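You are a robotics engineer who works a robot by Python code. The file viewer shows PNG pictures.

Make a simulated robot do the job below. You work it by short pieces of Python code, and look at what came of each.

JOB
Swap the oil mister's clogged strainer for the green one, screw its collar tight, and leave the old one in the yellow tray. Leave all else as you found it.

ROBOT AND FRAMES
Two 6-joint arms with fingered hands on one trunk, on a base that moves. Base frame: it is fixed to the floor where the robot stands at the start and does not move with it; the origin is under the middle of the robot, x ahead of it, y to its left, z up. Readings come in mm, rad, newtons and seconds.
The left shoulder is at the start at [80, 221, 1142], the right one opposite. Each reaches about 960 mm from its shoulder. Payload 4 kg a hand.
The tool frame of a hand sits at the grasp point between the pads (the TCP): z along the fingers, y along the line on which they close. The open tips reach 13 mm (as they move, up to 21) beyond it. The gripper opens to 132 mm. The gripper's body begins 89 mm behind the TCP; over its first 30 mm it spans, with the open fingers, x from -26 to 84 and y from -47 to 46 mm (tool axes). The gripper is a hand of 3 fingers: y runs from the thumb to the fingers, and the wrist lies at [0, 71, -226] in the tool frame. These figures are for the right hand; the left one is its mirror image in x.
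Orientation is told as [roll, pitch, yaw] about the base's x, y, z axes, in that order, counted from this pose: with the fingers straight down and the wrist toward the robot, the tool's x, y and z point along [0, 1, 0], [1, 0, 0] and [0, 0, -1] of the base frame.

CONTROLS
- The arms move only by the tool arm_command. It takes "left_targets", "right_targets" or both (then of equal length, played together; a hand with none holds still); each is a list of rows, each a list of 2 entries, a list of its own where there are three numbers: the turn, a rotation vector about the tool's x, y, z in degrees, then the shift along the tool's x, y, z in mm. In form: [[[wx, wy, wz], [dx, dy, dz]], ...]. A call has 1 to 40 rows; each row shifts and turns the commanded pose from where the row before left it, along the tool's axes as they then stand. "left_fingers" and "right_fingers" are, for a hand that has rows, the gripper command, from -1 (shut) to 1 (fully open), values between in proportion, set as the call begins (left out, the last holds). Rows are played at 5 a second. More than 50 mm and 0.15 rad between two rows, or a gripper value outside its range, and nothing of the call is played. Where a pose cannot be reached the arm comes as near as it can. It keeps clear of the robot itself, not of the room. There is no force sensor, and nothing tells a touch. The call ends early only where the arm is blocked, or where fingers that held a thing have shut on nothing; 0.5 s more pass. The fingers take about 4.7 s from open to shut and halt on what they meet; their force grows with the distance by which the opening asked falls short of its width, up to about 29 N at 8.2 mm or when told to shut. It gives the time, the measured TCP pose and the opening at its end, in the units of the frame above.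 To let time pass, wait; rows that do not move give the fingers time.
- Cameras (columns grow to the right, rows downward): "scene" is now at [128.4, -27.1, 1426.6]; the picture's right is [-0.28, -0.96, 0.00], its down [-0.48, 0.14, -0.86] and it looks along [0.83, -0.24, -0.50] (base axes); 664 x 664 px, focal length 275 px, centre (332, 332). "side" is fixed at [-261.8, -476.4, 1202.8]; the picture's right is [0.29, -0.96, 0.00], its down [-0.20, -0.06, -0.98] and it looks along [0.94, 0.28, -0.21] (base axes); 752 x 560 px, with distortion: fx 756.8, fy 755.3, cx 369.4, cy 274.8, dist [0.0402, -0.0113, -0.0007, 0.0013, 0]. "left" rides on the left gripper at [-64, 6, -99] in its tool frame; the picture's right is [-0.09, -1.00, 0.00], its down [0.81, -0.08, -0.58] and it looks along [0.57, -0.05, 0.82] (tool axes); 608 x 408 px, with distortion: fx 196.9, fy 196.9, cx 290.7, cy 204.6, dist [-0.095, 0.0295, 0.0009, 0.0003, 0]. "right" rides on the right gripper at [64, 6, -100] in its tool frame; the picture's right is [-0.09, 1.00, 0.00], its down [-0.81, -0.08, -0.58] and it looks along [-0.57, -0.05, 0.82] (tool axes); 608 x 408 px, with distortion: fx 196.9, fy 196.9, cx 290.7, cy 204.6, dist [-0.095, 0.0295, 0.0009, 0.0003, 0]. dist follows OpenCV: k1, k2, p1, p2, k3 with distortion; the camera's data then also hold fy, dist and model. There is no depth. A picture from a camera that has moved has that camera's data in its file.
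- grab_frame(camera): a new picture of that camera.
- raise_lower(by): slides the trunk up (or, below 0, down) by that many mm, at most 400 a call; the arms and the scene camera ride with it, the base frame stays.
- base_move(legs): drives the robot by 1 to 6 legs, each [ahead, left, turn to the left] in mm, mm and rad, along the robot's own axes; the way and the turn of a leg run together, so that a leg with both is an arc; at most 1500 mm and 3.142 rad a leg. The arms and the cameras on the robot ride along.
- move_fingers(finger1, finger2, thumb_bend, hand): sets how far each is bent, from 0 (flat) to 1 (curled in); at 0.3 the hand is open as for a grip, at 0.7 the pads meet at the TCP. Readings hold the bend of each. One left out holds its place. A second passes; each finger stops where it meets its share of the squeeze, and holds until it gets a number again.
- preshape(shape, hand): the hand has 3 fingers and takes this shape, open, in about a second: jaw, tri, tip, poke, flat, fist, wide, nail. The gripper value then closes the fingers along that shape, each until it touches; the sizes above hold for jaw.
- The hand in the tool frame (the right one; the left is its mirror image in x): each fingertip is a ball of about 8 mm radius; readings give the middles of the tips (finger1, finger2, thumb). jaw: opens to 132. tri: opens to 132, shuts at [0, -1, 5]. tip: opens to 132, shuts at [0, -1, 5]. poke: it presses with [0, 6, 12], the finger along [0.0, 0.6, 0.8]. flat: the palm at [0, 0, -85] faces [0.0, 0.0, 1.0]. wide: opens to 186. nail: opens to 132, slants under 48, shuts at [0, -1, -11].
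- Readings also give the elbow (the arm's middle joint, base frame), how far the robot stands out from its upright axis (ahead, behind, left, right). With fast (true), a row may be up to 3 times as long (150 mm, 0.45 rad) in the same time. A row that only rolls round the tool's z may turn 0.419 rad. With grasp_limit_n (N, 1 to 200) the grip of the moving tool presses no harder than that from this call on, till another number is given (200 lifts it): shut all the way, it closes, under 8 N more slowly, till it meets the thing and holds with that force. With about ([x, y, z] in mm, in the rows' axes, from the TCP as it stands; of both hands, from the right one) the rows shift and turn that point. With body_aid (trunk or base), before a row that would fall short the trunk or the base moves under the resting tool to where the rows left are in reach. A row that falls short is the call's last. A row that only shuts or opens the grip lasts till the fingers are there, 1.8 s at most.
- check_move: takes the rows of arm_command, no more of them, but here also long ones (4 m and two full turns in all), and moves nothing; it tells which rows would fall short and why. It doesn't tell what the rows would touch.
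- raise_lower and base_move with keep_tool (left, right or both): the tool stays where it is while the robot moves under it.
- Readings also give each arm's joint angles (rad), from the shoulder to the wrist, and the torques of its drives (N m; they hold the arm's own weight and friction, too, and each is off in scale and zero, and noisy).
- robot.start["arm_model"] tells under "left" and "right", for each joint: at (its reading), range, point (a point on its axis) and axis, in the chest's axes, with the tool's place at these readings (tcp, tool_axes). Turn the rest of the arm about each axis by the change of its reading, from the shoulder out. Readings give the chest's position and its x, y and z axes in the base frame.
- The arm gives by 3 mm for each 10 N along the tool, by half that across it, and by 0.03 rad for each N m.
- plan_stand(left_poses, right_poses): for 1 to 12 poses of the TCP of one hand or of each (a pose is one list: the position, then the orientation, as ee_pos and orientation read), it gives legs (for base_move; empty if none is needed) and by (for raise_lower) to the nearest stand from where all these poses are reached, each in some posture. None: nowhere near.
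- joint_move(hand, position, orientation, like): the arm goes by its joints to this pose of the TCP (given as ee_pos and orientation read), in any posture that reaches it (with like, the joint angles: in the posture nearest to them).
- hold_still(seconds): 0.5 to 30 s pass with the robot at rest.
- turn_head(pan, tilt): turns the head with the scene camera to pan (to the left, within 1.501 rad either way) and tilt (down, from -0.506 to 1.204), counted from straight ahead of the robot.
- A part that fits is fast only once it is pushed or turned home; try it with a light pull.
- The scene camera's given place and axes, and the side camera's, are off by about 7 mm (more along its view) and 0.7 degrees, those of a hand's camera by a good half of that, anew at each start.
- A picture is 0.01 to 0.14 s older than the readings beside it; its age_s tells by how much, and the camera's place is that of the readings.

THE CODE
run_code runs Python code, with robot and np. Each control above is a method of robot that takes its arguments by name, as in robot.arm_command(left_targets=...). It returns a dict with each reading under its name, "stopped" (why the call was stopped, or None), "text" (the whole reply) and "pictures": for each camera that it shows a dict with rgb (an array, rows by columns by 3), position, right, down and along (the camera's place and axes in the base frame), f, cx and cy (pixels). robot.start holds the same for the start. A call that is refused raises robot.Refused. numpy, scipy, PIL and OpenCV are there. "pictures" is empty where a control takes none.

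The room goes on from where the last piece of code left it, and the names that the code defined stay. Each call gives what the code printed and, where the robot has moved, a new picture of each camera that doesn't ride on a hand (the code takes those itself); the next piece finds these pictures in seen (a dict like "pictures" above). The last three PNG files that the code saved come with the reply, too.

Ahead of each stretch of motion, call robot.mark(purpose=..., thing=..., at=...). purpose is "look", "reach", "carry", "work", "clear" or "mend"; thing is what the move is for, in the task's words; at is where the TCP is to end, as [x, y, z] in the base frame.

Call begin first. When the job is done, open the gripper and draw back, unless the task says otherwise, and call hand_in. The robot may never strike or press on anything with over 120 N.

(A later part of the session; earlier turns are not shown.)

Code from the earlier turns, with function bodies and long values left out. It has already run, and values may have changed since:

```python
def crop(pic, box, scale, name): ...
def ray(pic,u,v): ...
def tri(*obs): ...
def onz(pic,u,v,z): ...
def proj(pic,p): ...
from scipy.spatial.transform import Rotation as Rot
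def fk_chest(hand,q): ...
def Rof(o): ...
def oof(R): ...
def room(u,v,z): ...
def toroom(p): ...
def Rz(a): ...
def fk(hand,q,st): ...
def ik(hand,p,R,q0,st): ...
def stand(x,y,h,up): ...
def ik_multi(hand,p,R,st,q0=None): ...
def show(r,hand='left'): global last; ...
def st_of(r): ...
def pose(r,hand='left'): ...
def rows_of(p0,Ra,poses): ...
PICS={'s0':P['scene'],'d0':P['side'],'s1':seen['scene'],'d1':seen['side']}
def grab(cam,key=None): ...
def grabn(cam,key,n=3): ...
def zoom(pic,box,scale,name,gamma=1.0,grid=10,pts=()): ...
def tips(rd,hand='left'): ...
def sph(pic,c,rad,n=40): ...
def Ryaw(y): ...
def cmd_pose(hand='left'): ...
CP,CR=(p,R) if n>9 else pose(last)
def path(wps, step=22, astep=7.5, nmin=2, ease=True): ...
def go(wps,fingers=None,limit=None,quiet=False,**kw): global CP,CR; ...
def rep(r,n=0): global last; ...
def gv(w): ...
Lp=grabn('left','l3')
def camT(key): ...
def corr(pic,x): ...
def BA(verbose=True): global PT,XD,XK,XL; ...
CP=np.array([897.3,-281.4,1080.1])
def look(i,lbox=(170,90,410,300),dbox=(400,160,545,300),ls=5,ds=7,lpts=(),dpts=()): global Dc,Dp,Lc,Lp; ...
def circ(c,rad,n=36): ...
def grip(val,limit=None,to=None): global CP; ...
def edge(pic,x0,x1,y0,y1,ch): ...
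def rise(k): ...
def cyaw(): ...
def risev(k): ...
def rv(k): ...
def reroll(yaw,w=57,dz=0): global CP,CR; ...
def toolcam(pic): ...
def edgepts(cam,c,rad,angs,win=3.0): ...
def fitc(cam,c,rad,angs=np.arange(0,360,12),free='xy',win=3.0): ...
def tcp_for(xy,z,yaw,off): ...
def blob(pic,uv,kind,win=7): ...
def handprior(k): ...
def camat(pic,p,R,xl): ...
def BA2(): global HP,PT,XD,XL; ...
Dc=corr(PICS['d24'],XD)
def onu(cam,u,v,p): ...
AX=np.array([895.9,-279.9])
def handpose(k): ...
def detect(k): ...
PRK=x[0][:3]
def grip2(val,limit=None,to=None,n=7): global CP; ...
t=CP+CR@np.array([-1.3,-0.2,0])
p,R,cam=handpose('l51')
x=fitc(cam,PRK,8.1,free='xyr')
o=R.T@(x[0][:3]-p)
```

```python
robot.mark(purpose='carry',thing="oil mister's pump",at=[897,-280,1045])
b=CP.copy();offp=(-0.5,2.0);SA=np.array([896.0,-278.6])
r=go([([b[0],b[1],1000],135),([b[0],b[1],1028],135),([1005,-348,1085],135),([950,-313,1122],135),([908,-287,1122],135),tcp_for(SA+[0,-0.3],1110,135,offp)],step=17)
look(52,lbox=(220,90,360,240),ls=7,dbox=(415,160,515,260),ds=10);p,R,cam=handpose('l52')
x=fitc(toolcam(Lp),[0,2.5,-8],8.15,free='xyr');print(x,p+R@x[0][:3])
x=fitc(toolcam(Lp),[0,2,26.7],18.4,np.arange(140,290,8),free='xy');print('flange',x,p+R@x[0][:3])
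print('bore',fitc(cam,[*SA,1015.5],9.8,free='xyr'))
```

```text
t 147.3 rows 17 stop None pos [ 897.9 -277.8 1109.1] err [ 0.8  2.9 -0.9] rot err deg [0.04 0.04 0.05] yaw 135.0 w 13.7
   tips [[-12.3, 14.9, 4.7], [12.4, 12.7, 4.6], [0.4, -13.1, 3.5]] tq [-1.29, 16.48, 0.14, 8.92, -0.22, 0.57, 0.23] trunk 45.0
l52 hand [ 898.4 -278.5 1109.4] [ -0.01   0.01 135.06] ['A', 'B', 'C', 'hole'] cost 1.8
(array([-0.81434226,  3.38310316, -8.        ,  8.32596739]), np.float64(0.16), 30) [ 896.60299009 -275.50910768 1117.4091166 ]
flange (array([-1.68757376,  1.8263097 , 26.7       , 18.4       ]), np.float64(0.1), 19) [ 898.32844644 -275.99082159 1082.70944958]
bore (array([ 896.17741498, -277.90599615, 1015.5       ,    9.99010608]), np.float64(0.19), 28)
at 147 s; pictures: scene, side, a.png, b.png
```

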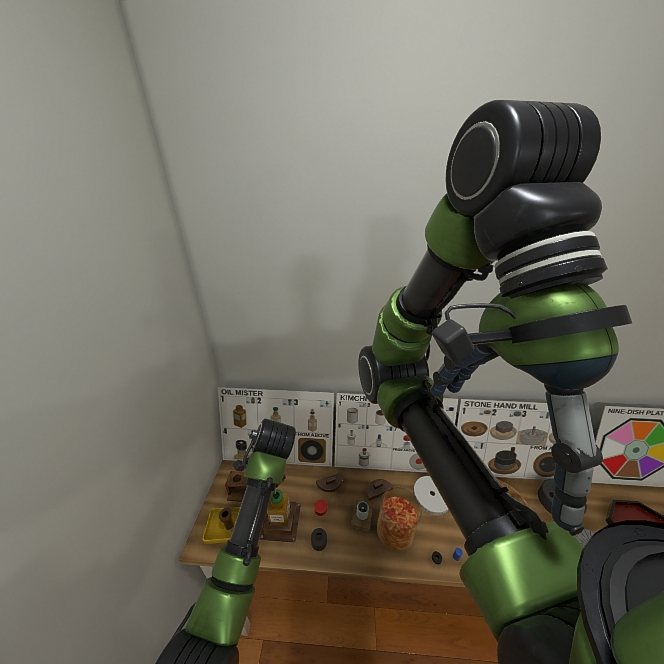

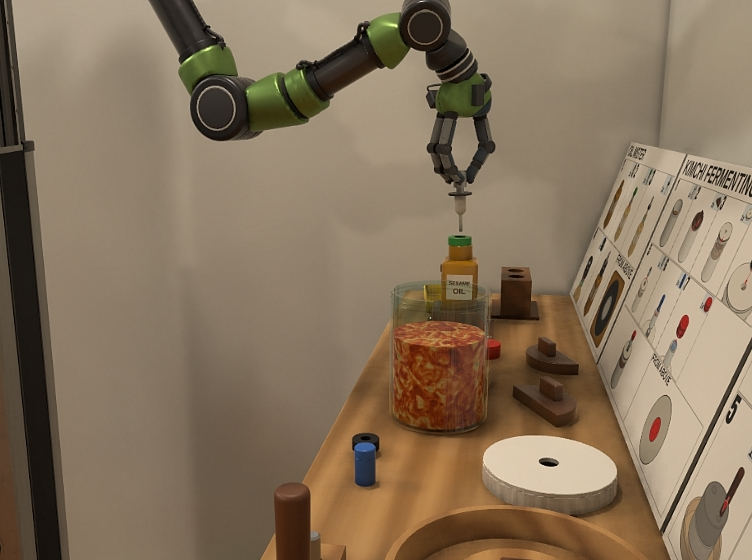

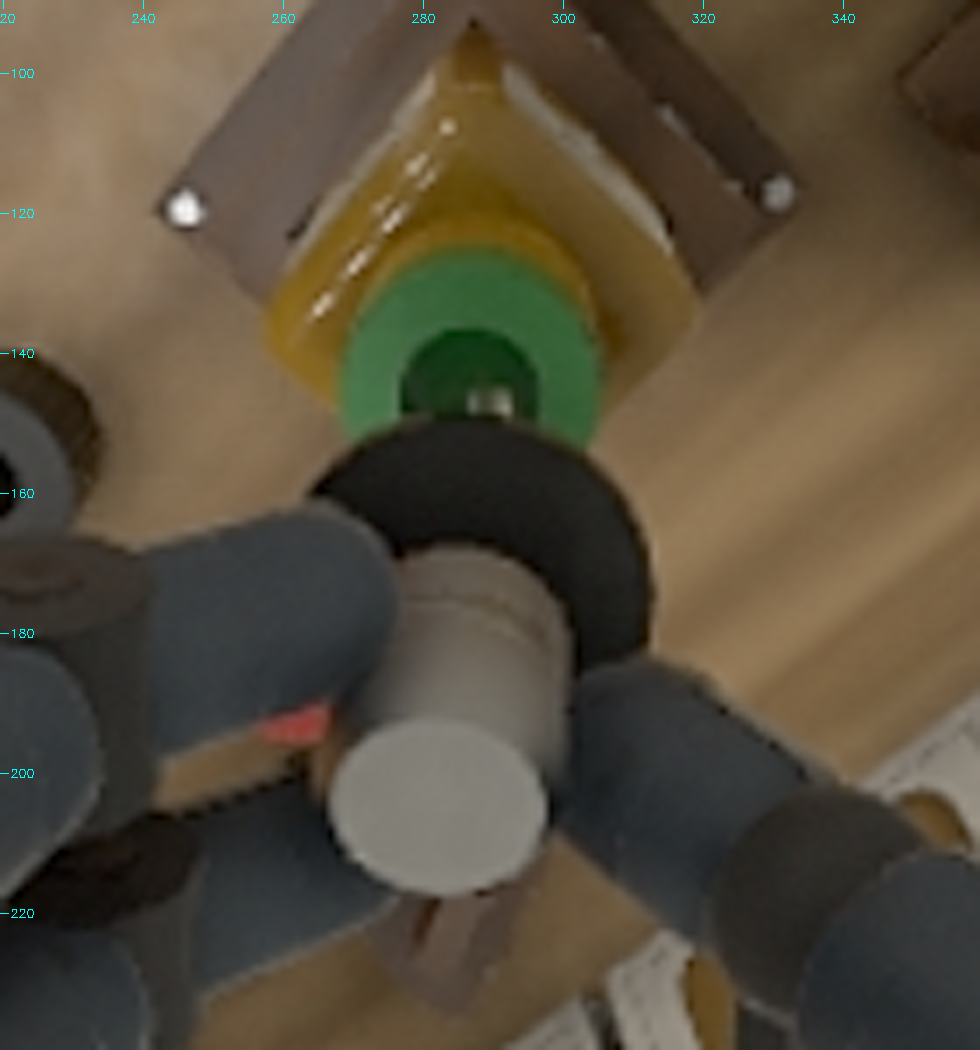

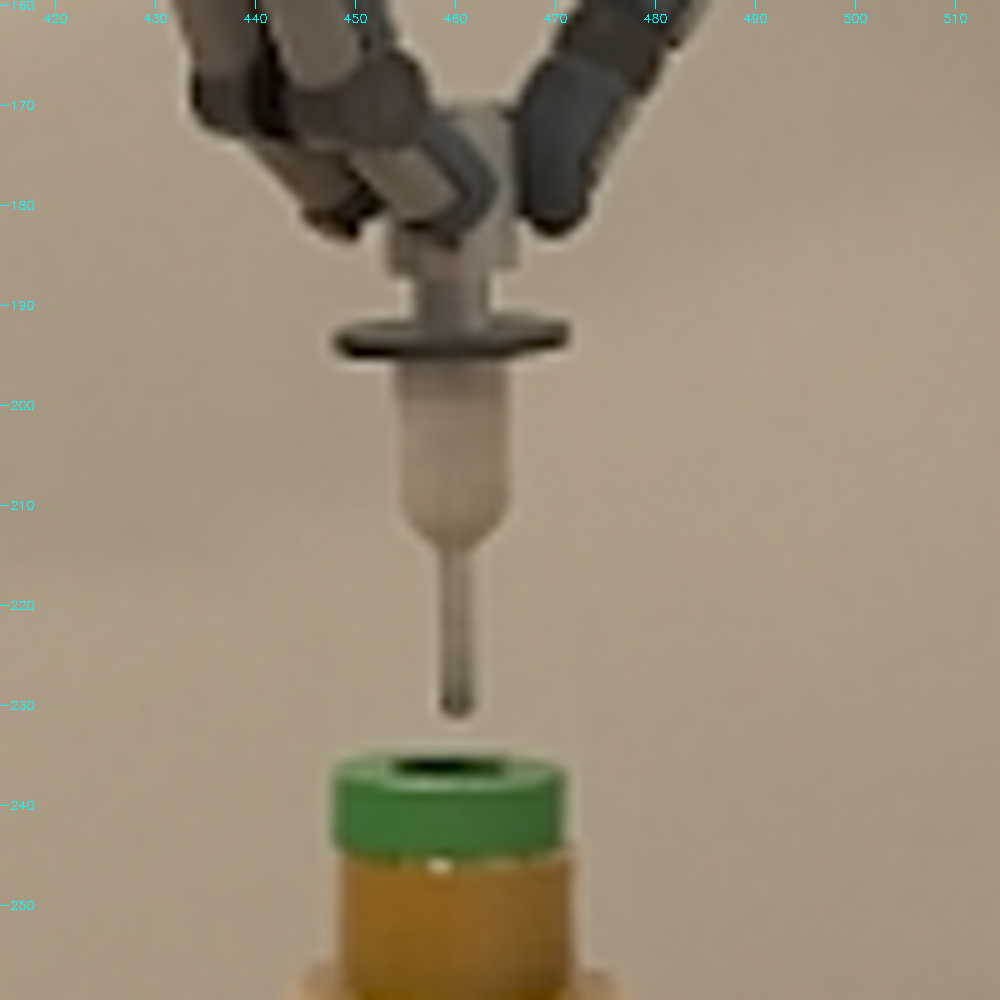

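```python
Rp=Ryaw(135)@Rot.from_rotvec([-0.042,0,0]).as_matrix();fl=np.array([-0.5,1.8,28.5])
o=Rp@fl;t=np.array([896.0-o[0]-0.7,-278.6-o[1]-0.9,1078])
print(o,t)
r=go([(t+[0,0,20],Rp),(t,Rp)],step=8)
look(53,lbox=(220,90,360,240),ls=7,dbox=(415,175,515,275),ds=10);p,R,cam=handpose('l53');print('flange',p+R@fl)
print(fitc(toolcam(Lp),[0,2.5,-8],8.15,free='xyr'),fitc(toolcam(Lp),[0,2,26.7],18.4,np.arange(140,290,8),free='xy'))
```

```text
[ -1.76427437   2.47138115 -28.39928892] [ 897.06427437 -281.97138115 1078.        ]
t 149.0 rows 6 stop None pos [ 897.2 -281.2 1078.3] err [0.1 0.8 0.3] rot err deg [-0.12  0.2  -0.06] yaw 134.9 w 13.5
   tips [[-12.3, 14.9, 4.7], [11.8, 11.6, 4.9], [-0.7, -13.3, 2.4]] tq [-0.89, 16.77, 0.57, 9.48, -0.39, 0.55, 0.19] trunk 45.0
l53 hand [ 896.9 -280.8 1078.4] [  0.23  -2.46 134.94] ['A', 'B', 'C', 'hole'] cost 1.6
flange [ 895.05087644 -278.36633909 1050.04543581]
(array([-0.72929737,  3.00799082, -8.        ,  8.28458883]), np.float64(0.14), 30) (array([-1.56745296,  1.86392521, 26.7       , 18.4       ]), np.float64(0.23), 18)
at 149 s; pictures: scene, side, a.png, b.png
```

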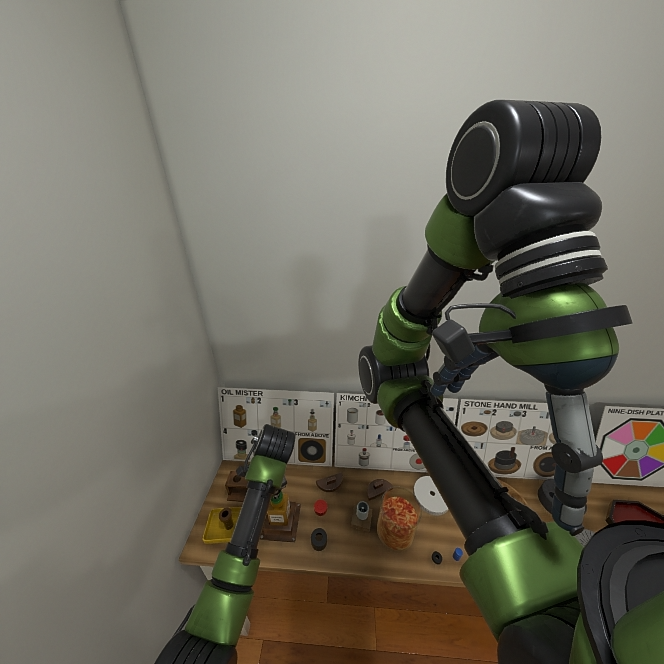

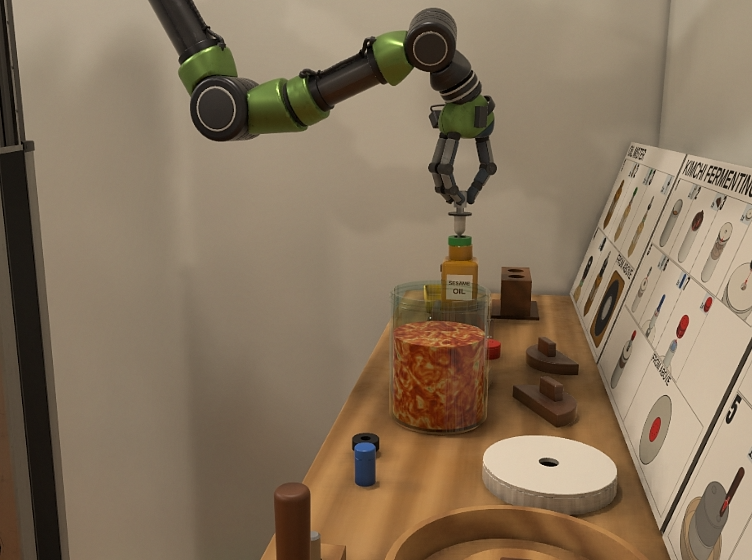

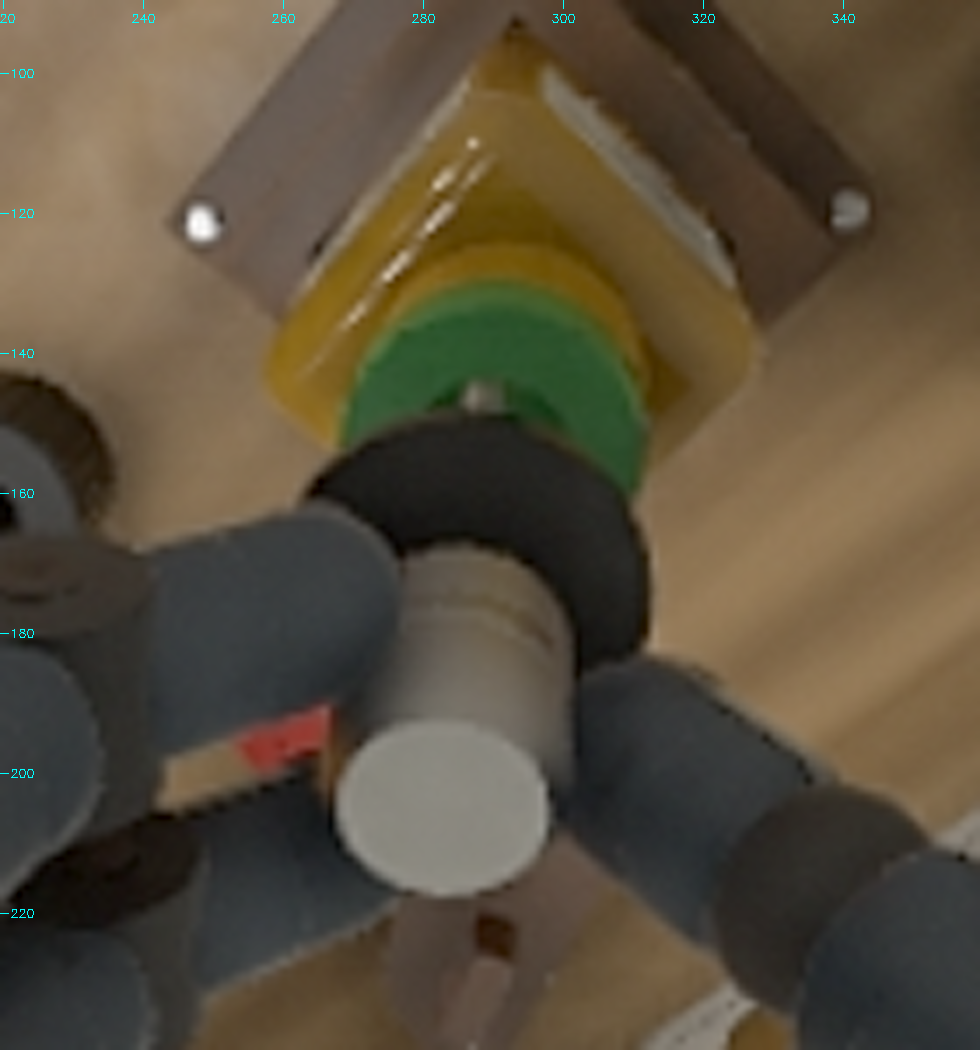

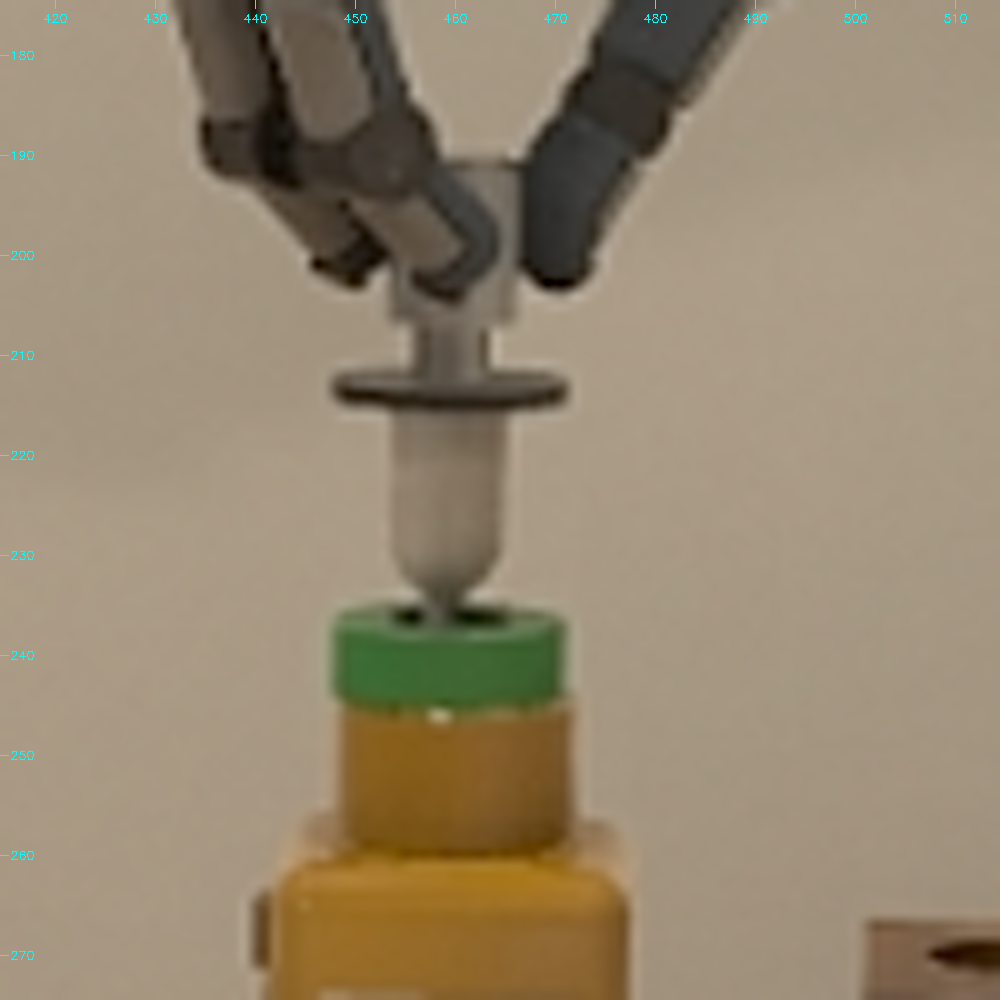

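```python
Rp=Ryaw(135)@Rot.from_rotvec([-0.033,0,0]).as_matrix()
r=go([([CP[0]+0.5,CP[1]-0.7,1070],Rp),([CP[0]+0.6,CP[1]-1.7,1052],Rp),([CP[0]+0.6,CP[1]-1.5,1042.5],Rp)],step=6)
look(54,lbox=(220,90,360,240),ls=7,dbox=(415,190,515,290),ds=10);p,R,cam=handpose('l54');print('flange',p+R@fl)
```

```text
t 150.8 rows 7 stop None pos [ 899.1 -282.3 1044.4] err [1.4 1.2 1.9] rot err deg [ 0.    0.   -0.01] yaw 135.0 w 13.5
   tips [[-12.3, 14.9, 4.7], [11.8, 11.6, 4.9], [-0.7, -13.3, 2.4]] tq [-1.0, 16.17, 0.57, 9.76, -0.41, 0.54, 0.15] trunk 45.0
l54 hand [ 898.6 -282.4 1044.4] [  0.02  -1.92 135.02] ['A', 'B', 'C', 'hole'] cost 1.0
flange [ 896.97109366 -280.11815404 1015.95534993]
at 151 s; pictures: scene, side, a.png, b.png
```

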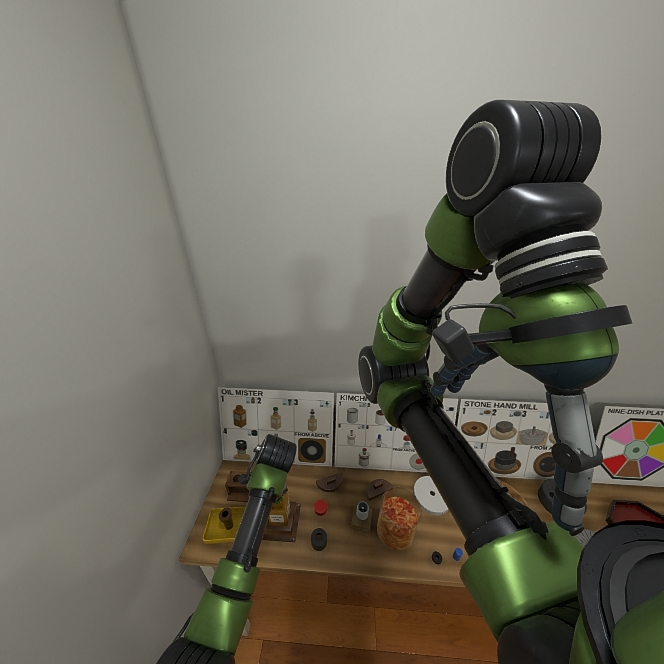

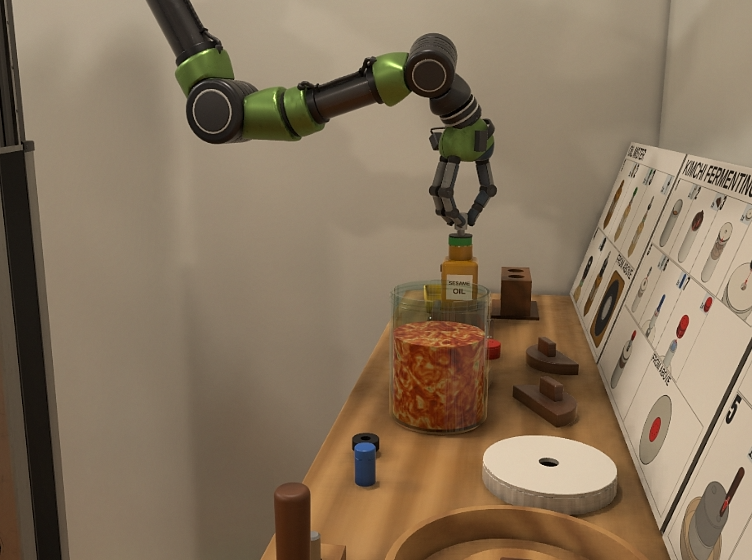

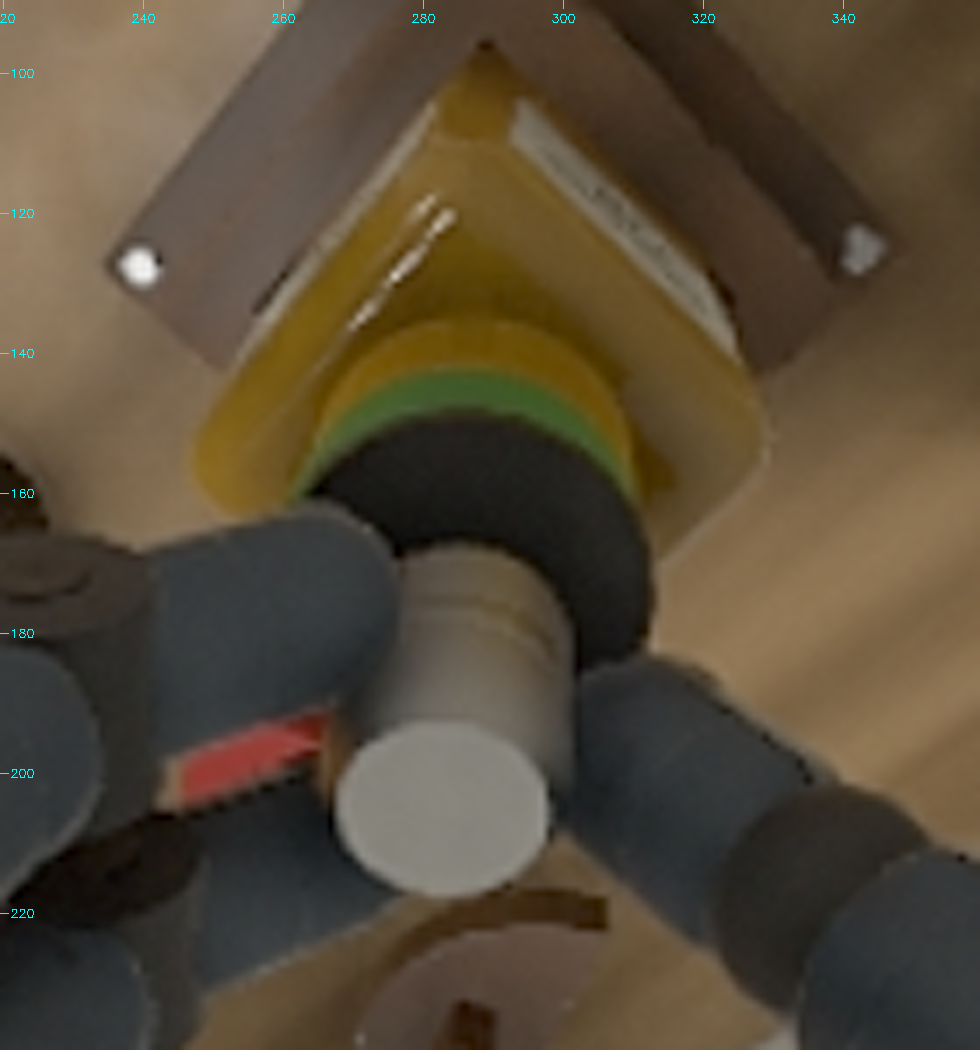

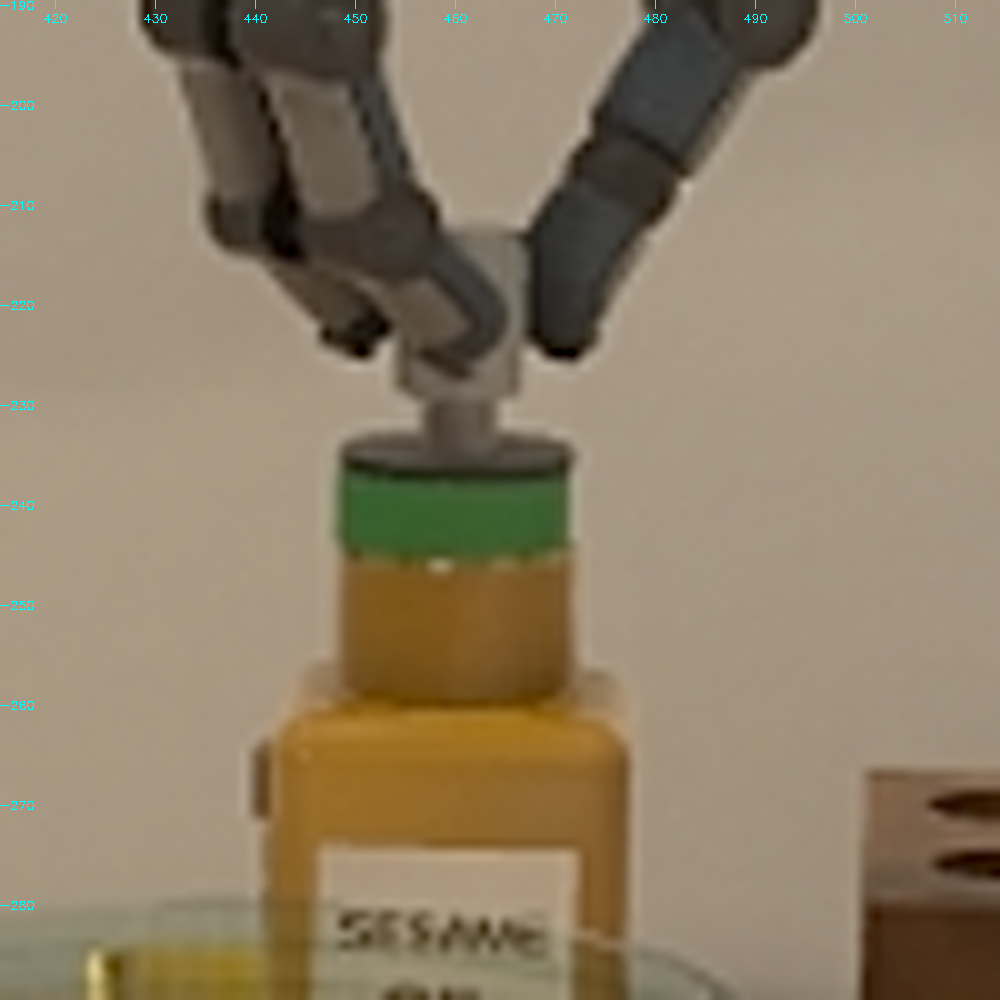

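```python
robot.mark(purpose='clear',thing="oil mister's pump",at=[898,-283,1043])
r=grip(gv(40));look(55);p,R,cam=handpose('l55');x=fitc(cam,[*AX,1052.8],8.1,free='xyr');print('pump top',x);PA=x[0][:2]
zoom(Dc,(420,200,500,280),10,'c.png',0.7)
COLXY=np.array([763.7,-247.8])
robot.mark(purpose='reach',thing="oil mister's collar",at=[764,-248,883])
r=go([([896,-282,1072],137),([860,-272,1086],146),([795,-256,1055],160),([767,-249,985],165),tcp_for(COLXY+[0.5,-0.5],908,165,(0,0.3))],fingers=gv(60),step=26)
look(56);p,R,cam=handpose('l56');x=fitc(cam,[*COLXY,891.7],10.5,free='xyr');o=R.T@(x[0][:3]-p);print(x,'in tool',o)
c0,Rc=st_of(last)
for up in (0,42):
    st=(c0+[0,0,up],Rc);q=np.array([-0.53,0.56,0,1.09,-0.68,-1.85,-1.37]);s=''
    for yaw in range(195,331,15):
        q,e,m=ik('left',np.array([*AX,1016.]),Ryaw(yaw),q,st);s+=' %d:e%.0f q4=%.2f q6=%.2f;'%(yaw,e,q[3],q[5])
    print(up,s)
```

```text
t 152.1 rows 1 stop None pos [ 898.9 -281.9 1044.2] err [1.2 1.6 1.7] rot err deg [ 0.    0.   -0.01] yaw 135.0 w 40.7
   tips [[-11.7, 27.7, 5.5], [12.5, 27.9, 5.0], [0.2, -29.0, 3.9]] tq [-0.49, 17.06, 0.13, 9.84, -0.29, 0.42, 0.11] trunk 45.0
l55 hand [ 898.4 -281.9 1044.1] [  0.01  -1.94 135.03] ['A', 'B', 'C', 'hole'] cost 1.4
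pump top (array([ 897.08468843, -279.43022013, 1052.8       ,    8.21226514]), np.float64(0.15), 30)
t 155.1 rows 13 stop None pos [ 762.5 -244.4  909.7] err [-2.   4.   1.7] rot err deg [ 0.19 -0.17  0.01] yaw 165.0 w 59.5
   tips [[-13.0, 38.0, 4.7], [12.0, 37.9, 5.1], [-0.6, -38.5, 3.8]] tq [-1.03, 17.28, 0.22, 8.43, -0.51, 0.23, 0.13] trunk 45.0
l56 hand [ 763.  -244.4  909.7] [ -0.17   0.   165.05] [] cost 0.0
(array([ 764.0122103 , -247.81406501,  891.7       ,   11.07595899]), np.float64(0.12), 30) in tool [ 3.1119187  -1.81717624 17.9521468 ]
0  195:e0 q4=1.11 q6=-1.86; 210:e0 q4=1.01 q6=-1.98; 225:e16 q4=0.79 q6=-2.01; 240:e23 q4=0.49 q6=-2.01; 255:e21 q4=0.34 q6=-2.01; 270:e20 q4=0.28 q6=-2.01; 285:e21 q4=0.31 q6=-2.01; 300:e23 q4=0.42 q6=-2.01; 315:e20 q4=0.66 q6=-2.01; 330:e3 q4=0.96 q6=-2.01;
42  195:e0 q4=0.97 q6=-1.76; 210:e0 q4=0.85 q6=-1.87; 225:e0 q4=0.74 q6=-1.95; 240:e0 q4=0.62 q6=-2.00; 255:e1 q4=0.51 q6=-2.01; 270:e1 q4=0.46 q6=-2.01; 285:e1 q4=0.48 q6=-2.01; 300:e0 q4=0.58 q6=-2.01; 315:e0 q4=0.69 q6=-1.97; 330:e0 q4=0.81 q6=-1.90;
at 155 s; pictures: scene, side, c.png, a.png, b.png
```

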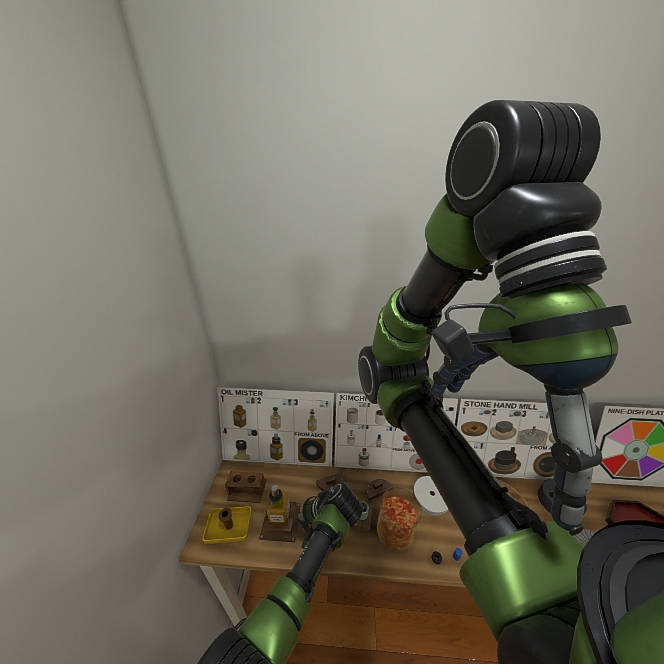

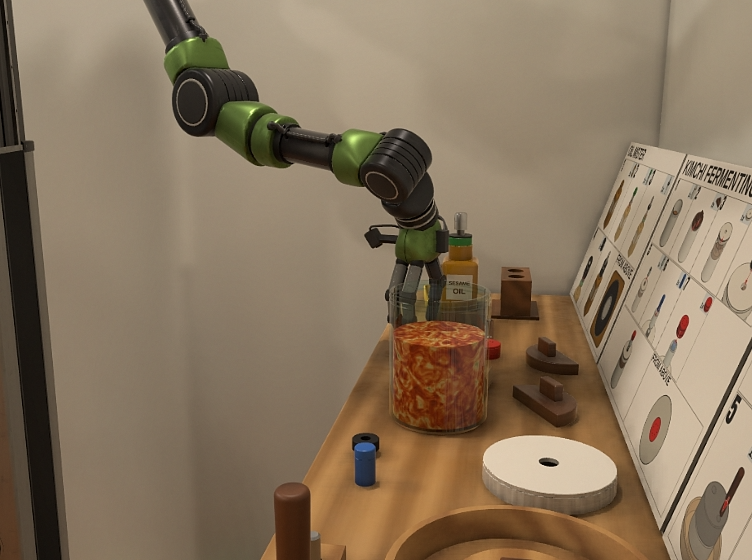

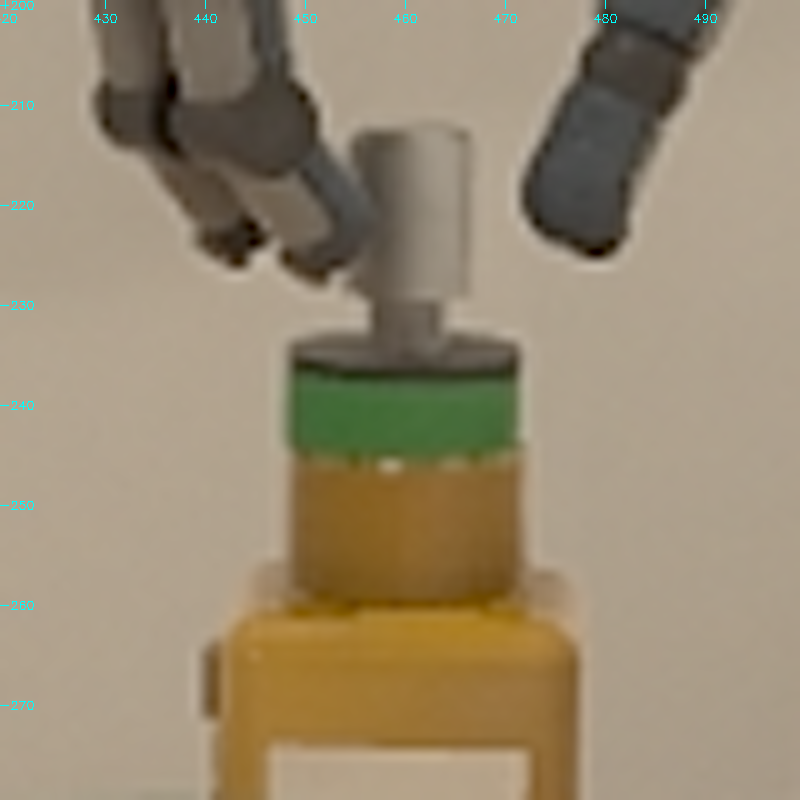

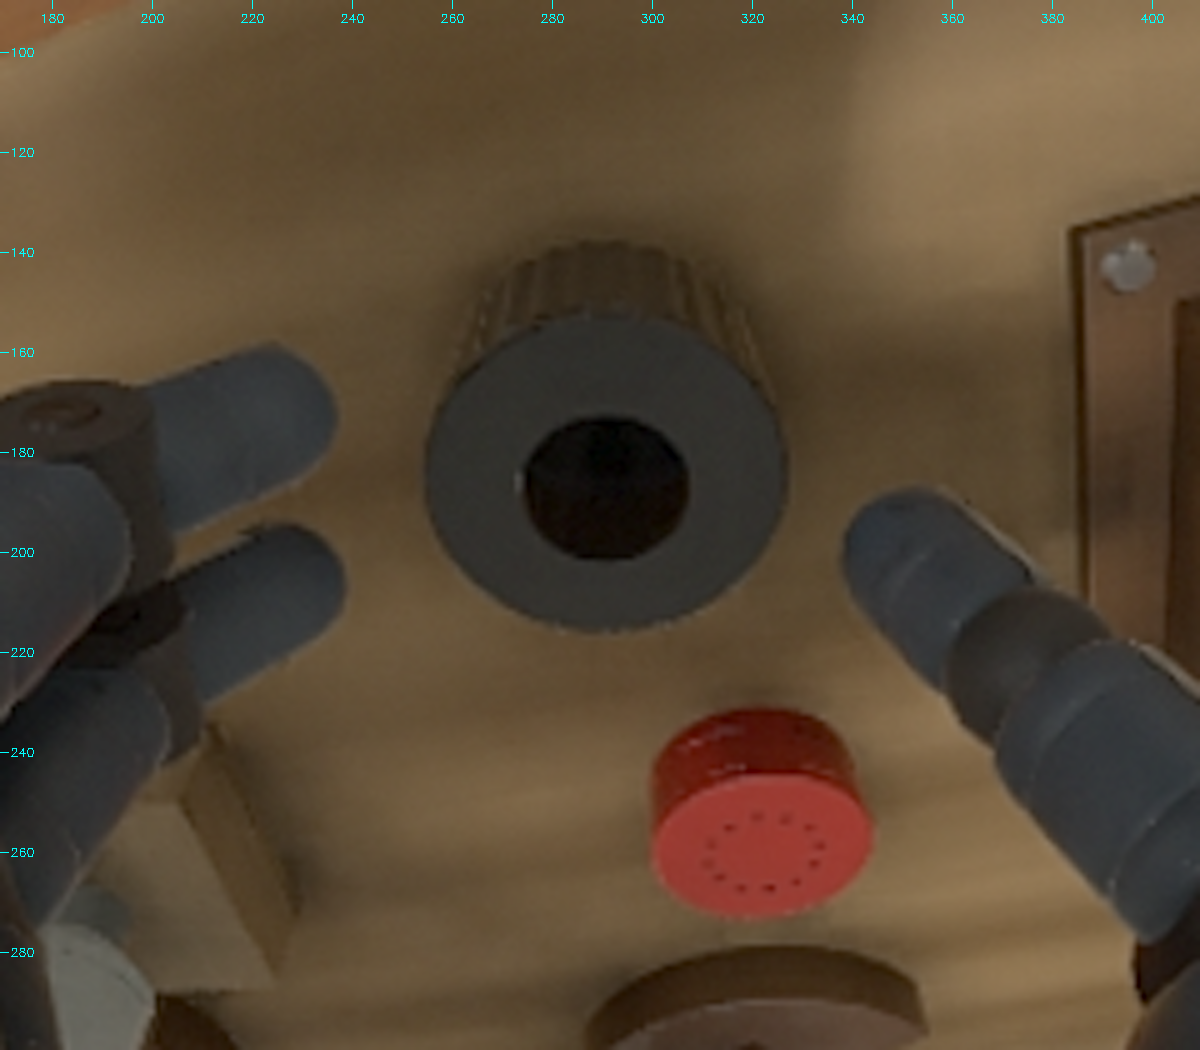

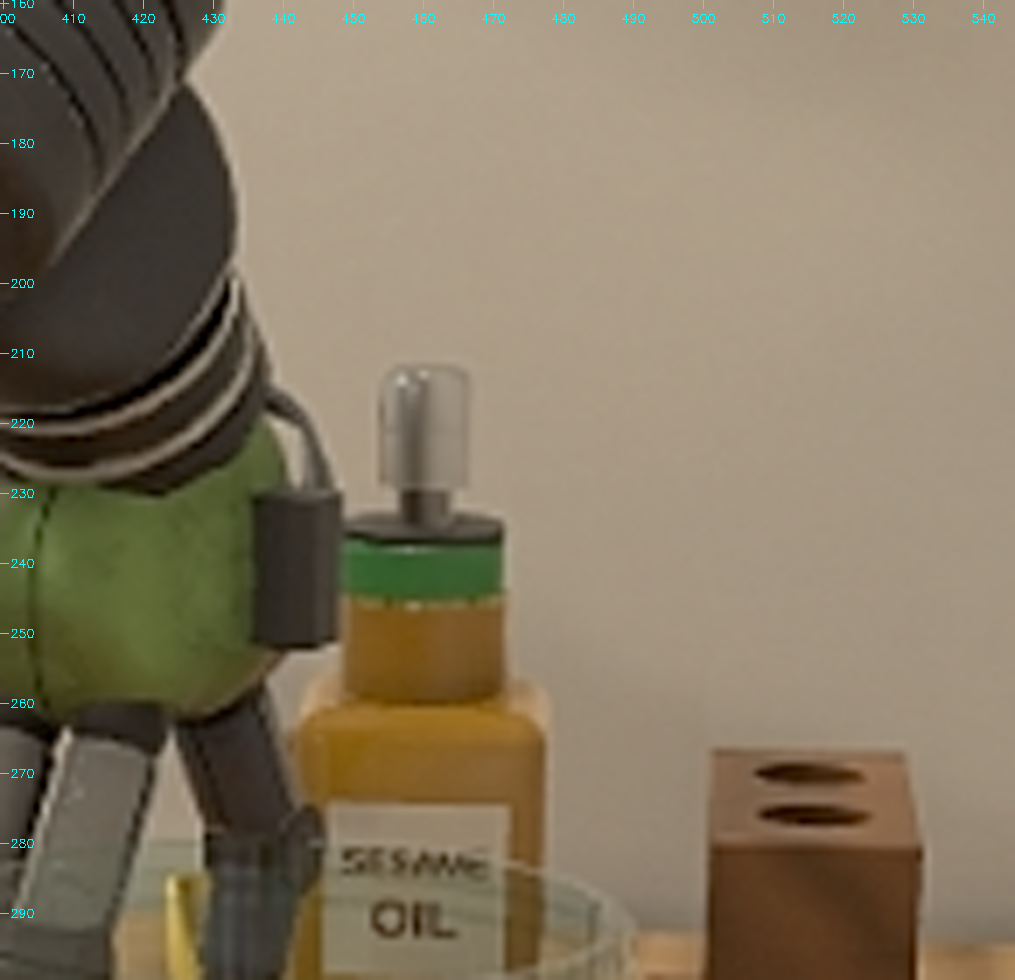

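```python
r=go([([CP[0]+0.6,CP[1]-0.8,883],165)],nmin=4)
look(57);p,R,cam=handpose('l57');x=fitc(cam,[*COLXY,891.7],11,free='xyr');o=R.T@(x[0][:3]-p);print(x,'in tool',o)
assert np.abs(o[:2]).max()<3.5
r=grip2(-1,limit=10,to=CP+CR@np.array([0.6*o[0],0.6*(o[1]-0.3),0]),n=4)
look(58);x=fitc(toolcam(Lp),[0,0.3,-8.5],11,free='xyr');print(x)
assert 37<r['left_width']<46
robot.mark(purpose='carry',thing="oil mister's collar",at=[896,-280,1017])
r=robot.raise_lower(by=41);CP=CP+[0,0,41];rep(r)
p,R,n,e=cmd_pose();print(p,np.degrees(oof(R)),n,e,CP)
```

```text
t 156.5 rows 4 stop None pos [ 765.1 -245.6  883.3] err [0.  3.6 0.3] rot err deg [ 0.19 -0.17  0.01] yaw 165.0 w 59.5
   tips [[-13.0, 38.0, 4.7], [12.0, 37.9, 5.1], [-0.6, -38.5, 3.8]] tq [0.11, 18.8, 0.33, 8.5, -0.41, 0.13, 0.19] trunk 45.0
l57 hand [ 764.5 -246.3  883.9] [ -0.22   0.03 164.97] [] cost 0.0
(array([ 763.59270153, -248.02102085,  891.7       ,   11.33343771]), np.float64(0.17), 30) in tool [ 1.86707317  0.44839018 -7.84662878]
t 158.0 rows 5 stop None pos [ 765.5 -245.9  883.3] err [0.8 4.3 0.3] rot err deg [ 0.08 -0.14  0.01] yaw 165.0 w 40.9
   tips [[-12.0, 28.0, 5.0], [12.8, 29.2, 4.7], [-0.4, -27.7, 2.9]] tq [-0.52, 17.98, -0.14, 8.87, -0.46, 0.06, 0.15] trunk 45.0
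(array([ 1.33674352,  1.23602744, -8.5       , 11.26737266]), np.float64(0.19), 30)
t 159.3 rows 0 stop None pos [ 764.5 -248.1  923.5] err [-0.2  2.1 -0.5] rot err deg [ 0.19 -0.17  0.01] yaw 165.0 w 40.4
   tips [[-12.0, 28.0, 5.0], [12.3, 28.1, 4.7], [-0.5, -29.4, 4.0]] tq [-1.02, 17.59, -0.06, 9.0, -0.49, -0.08, 0.11] trunk 4.0
[ 764.96568852 -247.45233928  924.32995216] [ -0.02488671  -0.05178609 164.89699022] 21 0.8307385715812643 [ 764.71383695 -250.2366745   924.        ]
at 159 s; pictures: scene, side, a.png, b.png
```

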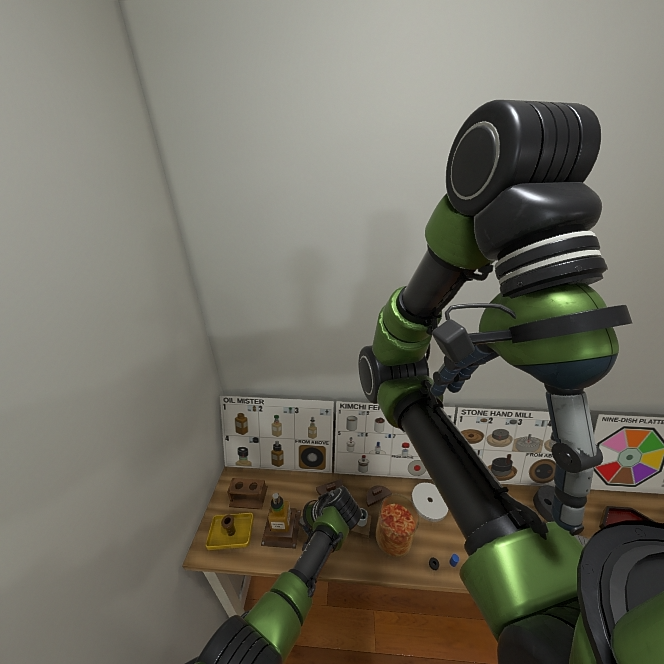

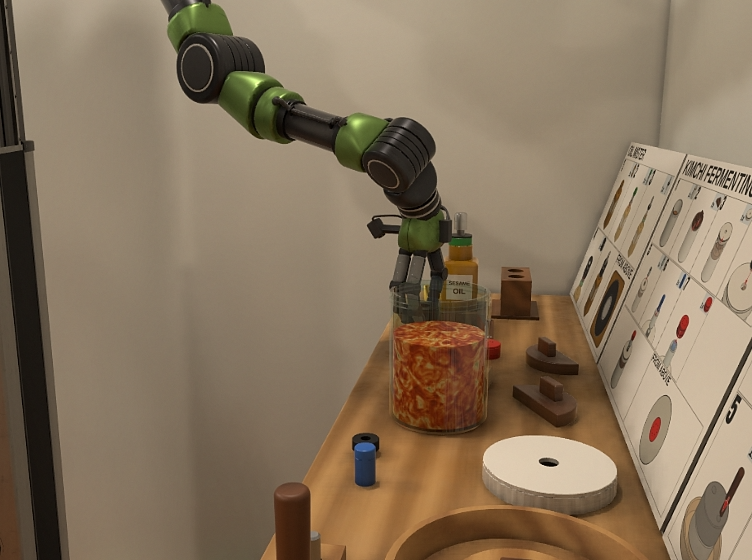

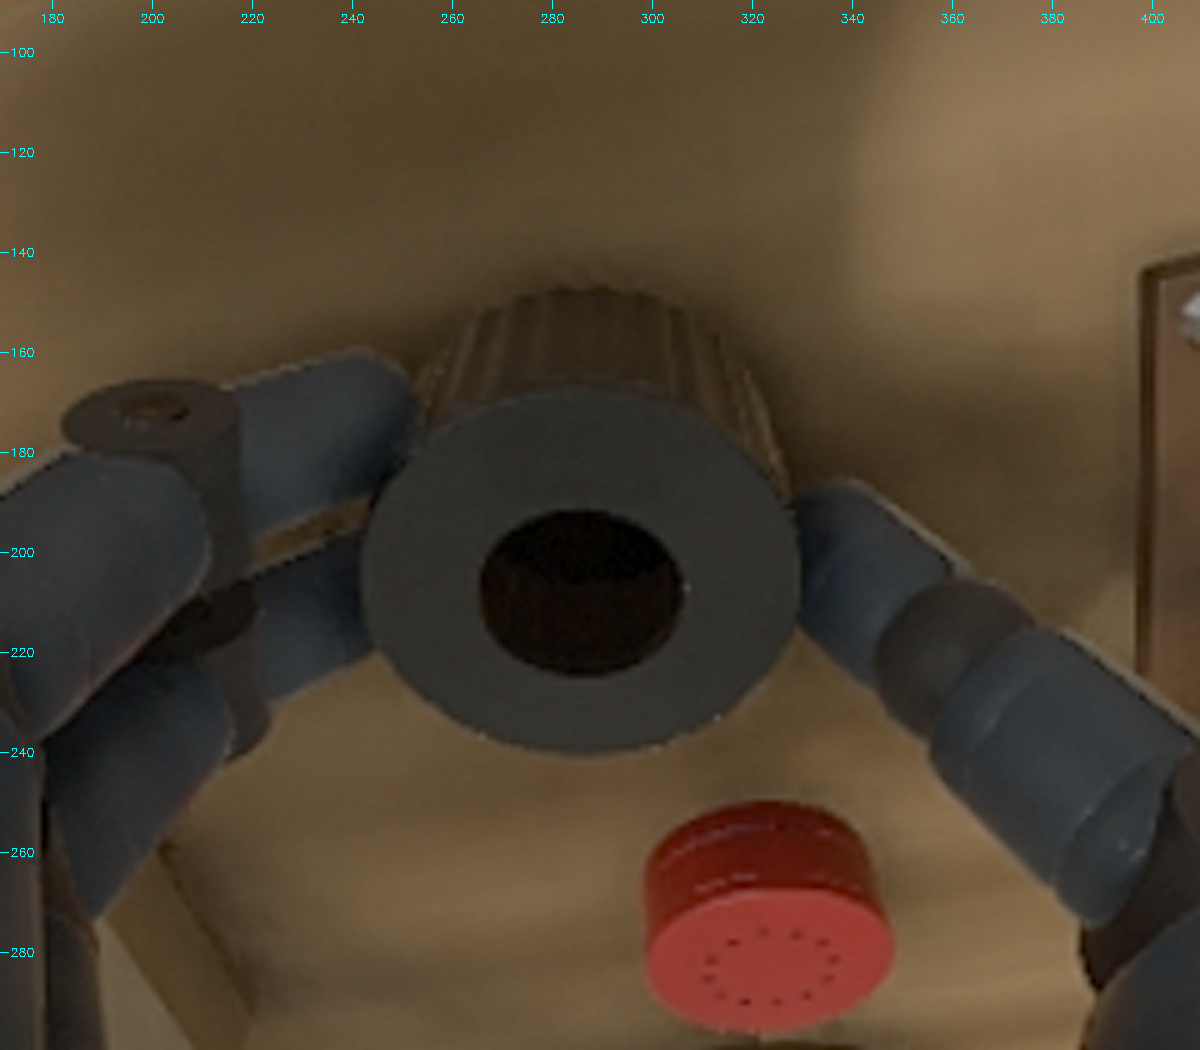

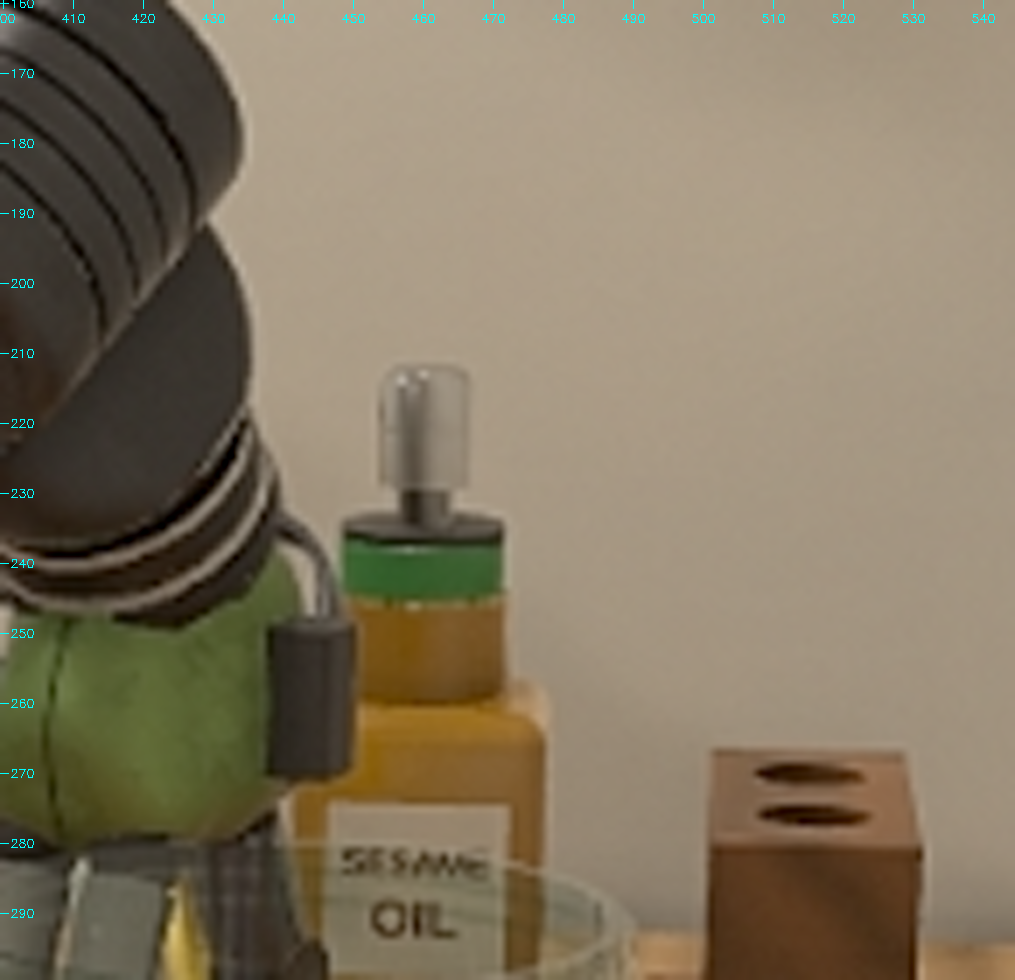

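```python
CP,CR=p,R
grabn('left','l59',2);x=fitc(toolcam(PICS['l59']),[0.5,1,-8.5],11,free='xyr');print(x,fitc(toolcam(PICS['l24']),[0,-3,-9.3],11,free='xyr'))
offc=(0.9,x[0][1]);PX=np.array([896.4,-279.6])
r=go([([766,-248,1000],167),([790,-254,1062],176),([850,-269,1090],188),([887,-278,1089],194),tcp_for(PX,1079,197,offc)],step=22)
look(60,lbox=(220,90,360,260),ls=6,dbox=(415,165,515,265),ds=10);p,R,cam=handpose('l60')
x=fitc(toolcam(Lp),[0.5,1,-8.5],11,free='xyr');print(x,p+R@x[0][:3])
```

```text
(array([ 1.12308664,  1.01650695, -8.5       , 11.30857765]), np.float64(0.13), 30) (array([-0.59749103, -3.72035421, -9.3       , 10.40781903]), np.float64(0.3), 28)
t 162.4 rows 13 stop None pos [ 895.8 -279.3 1080.6] err [-1.3 -0.9  1.6] rot err deg [-0.16 -0.05 -0.06] yaw 196.9 w 40.4
   tips [[-12.0, 28.0, 5.0], [12.3, 28.1, 4.7], [-0.5, -29.4, 4.0]] tq [-0.45, 18.83, 0.17, 9.83, -0.52, 0.21, 0.13] trunk 4.0
l60 hand [ 895.8 -279.4 1080.7] [   0.04   -0.01 -163.05] ['A', 'B', 'D'] cost 0.8
(array([ 1.13435638,  1.0182334 , -8.5       , 11.29862522]), np.float64(0.13), 30) [ 895.12160886 -280.73828108 1089.20726647]
at 162 s; pictures: scene, side, a.png, b.png
```

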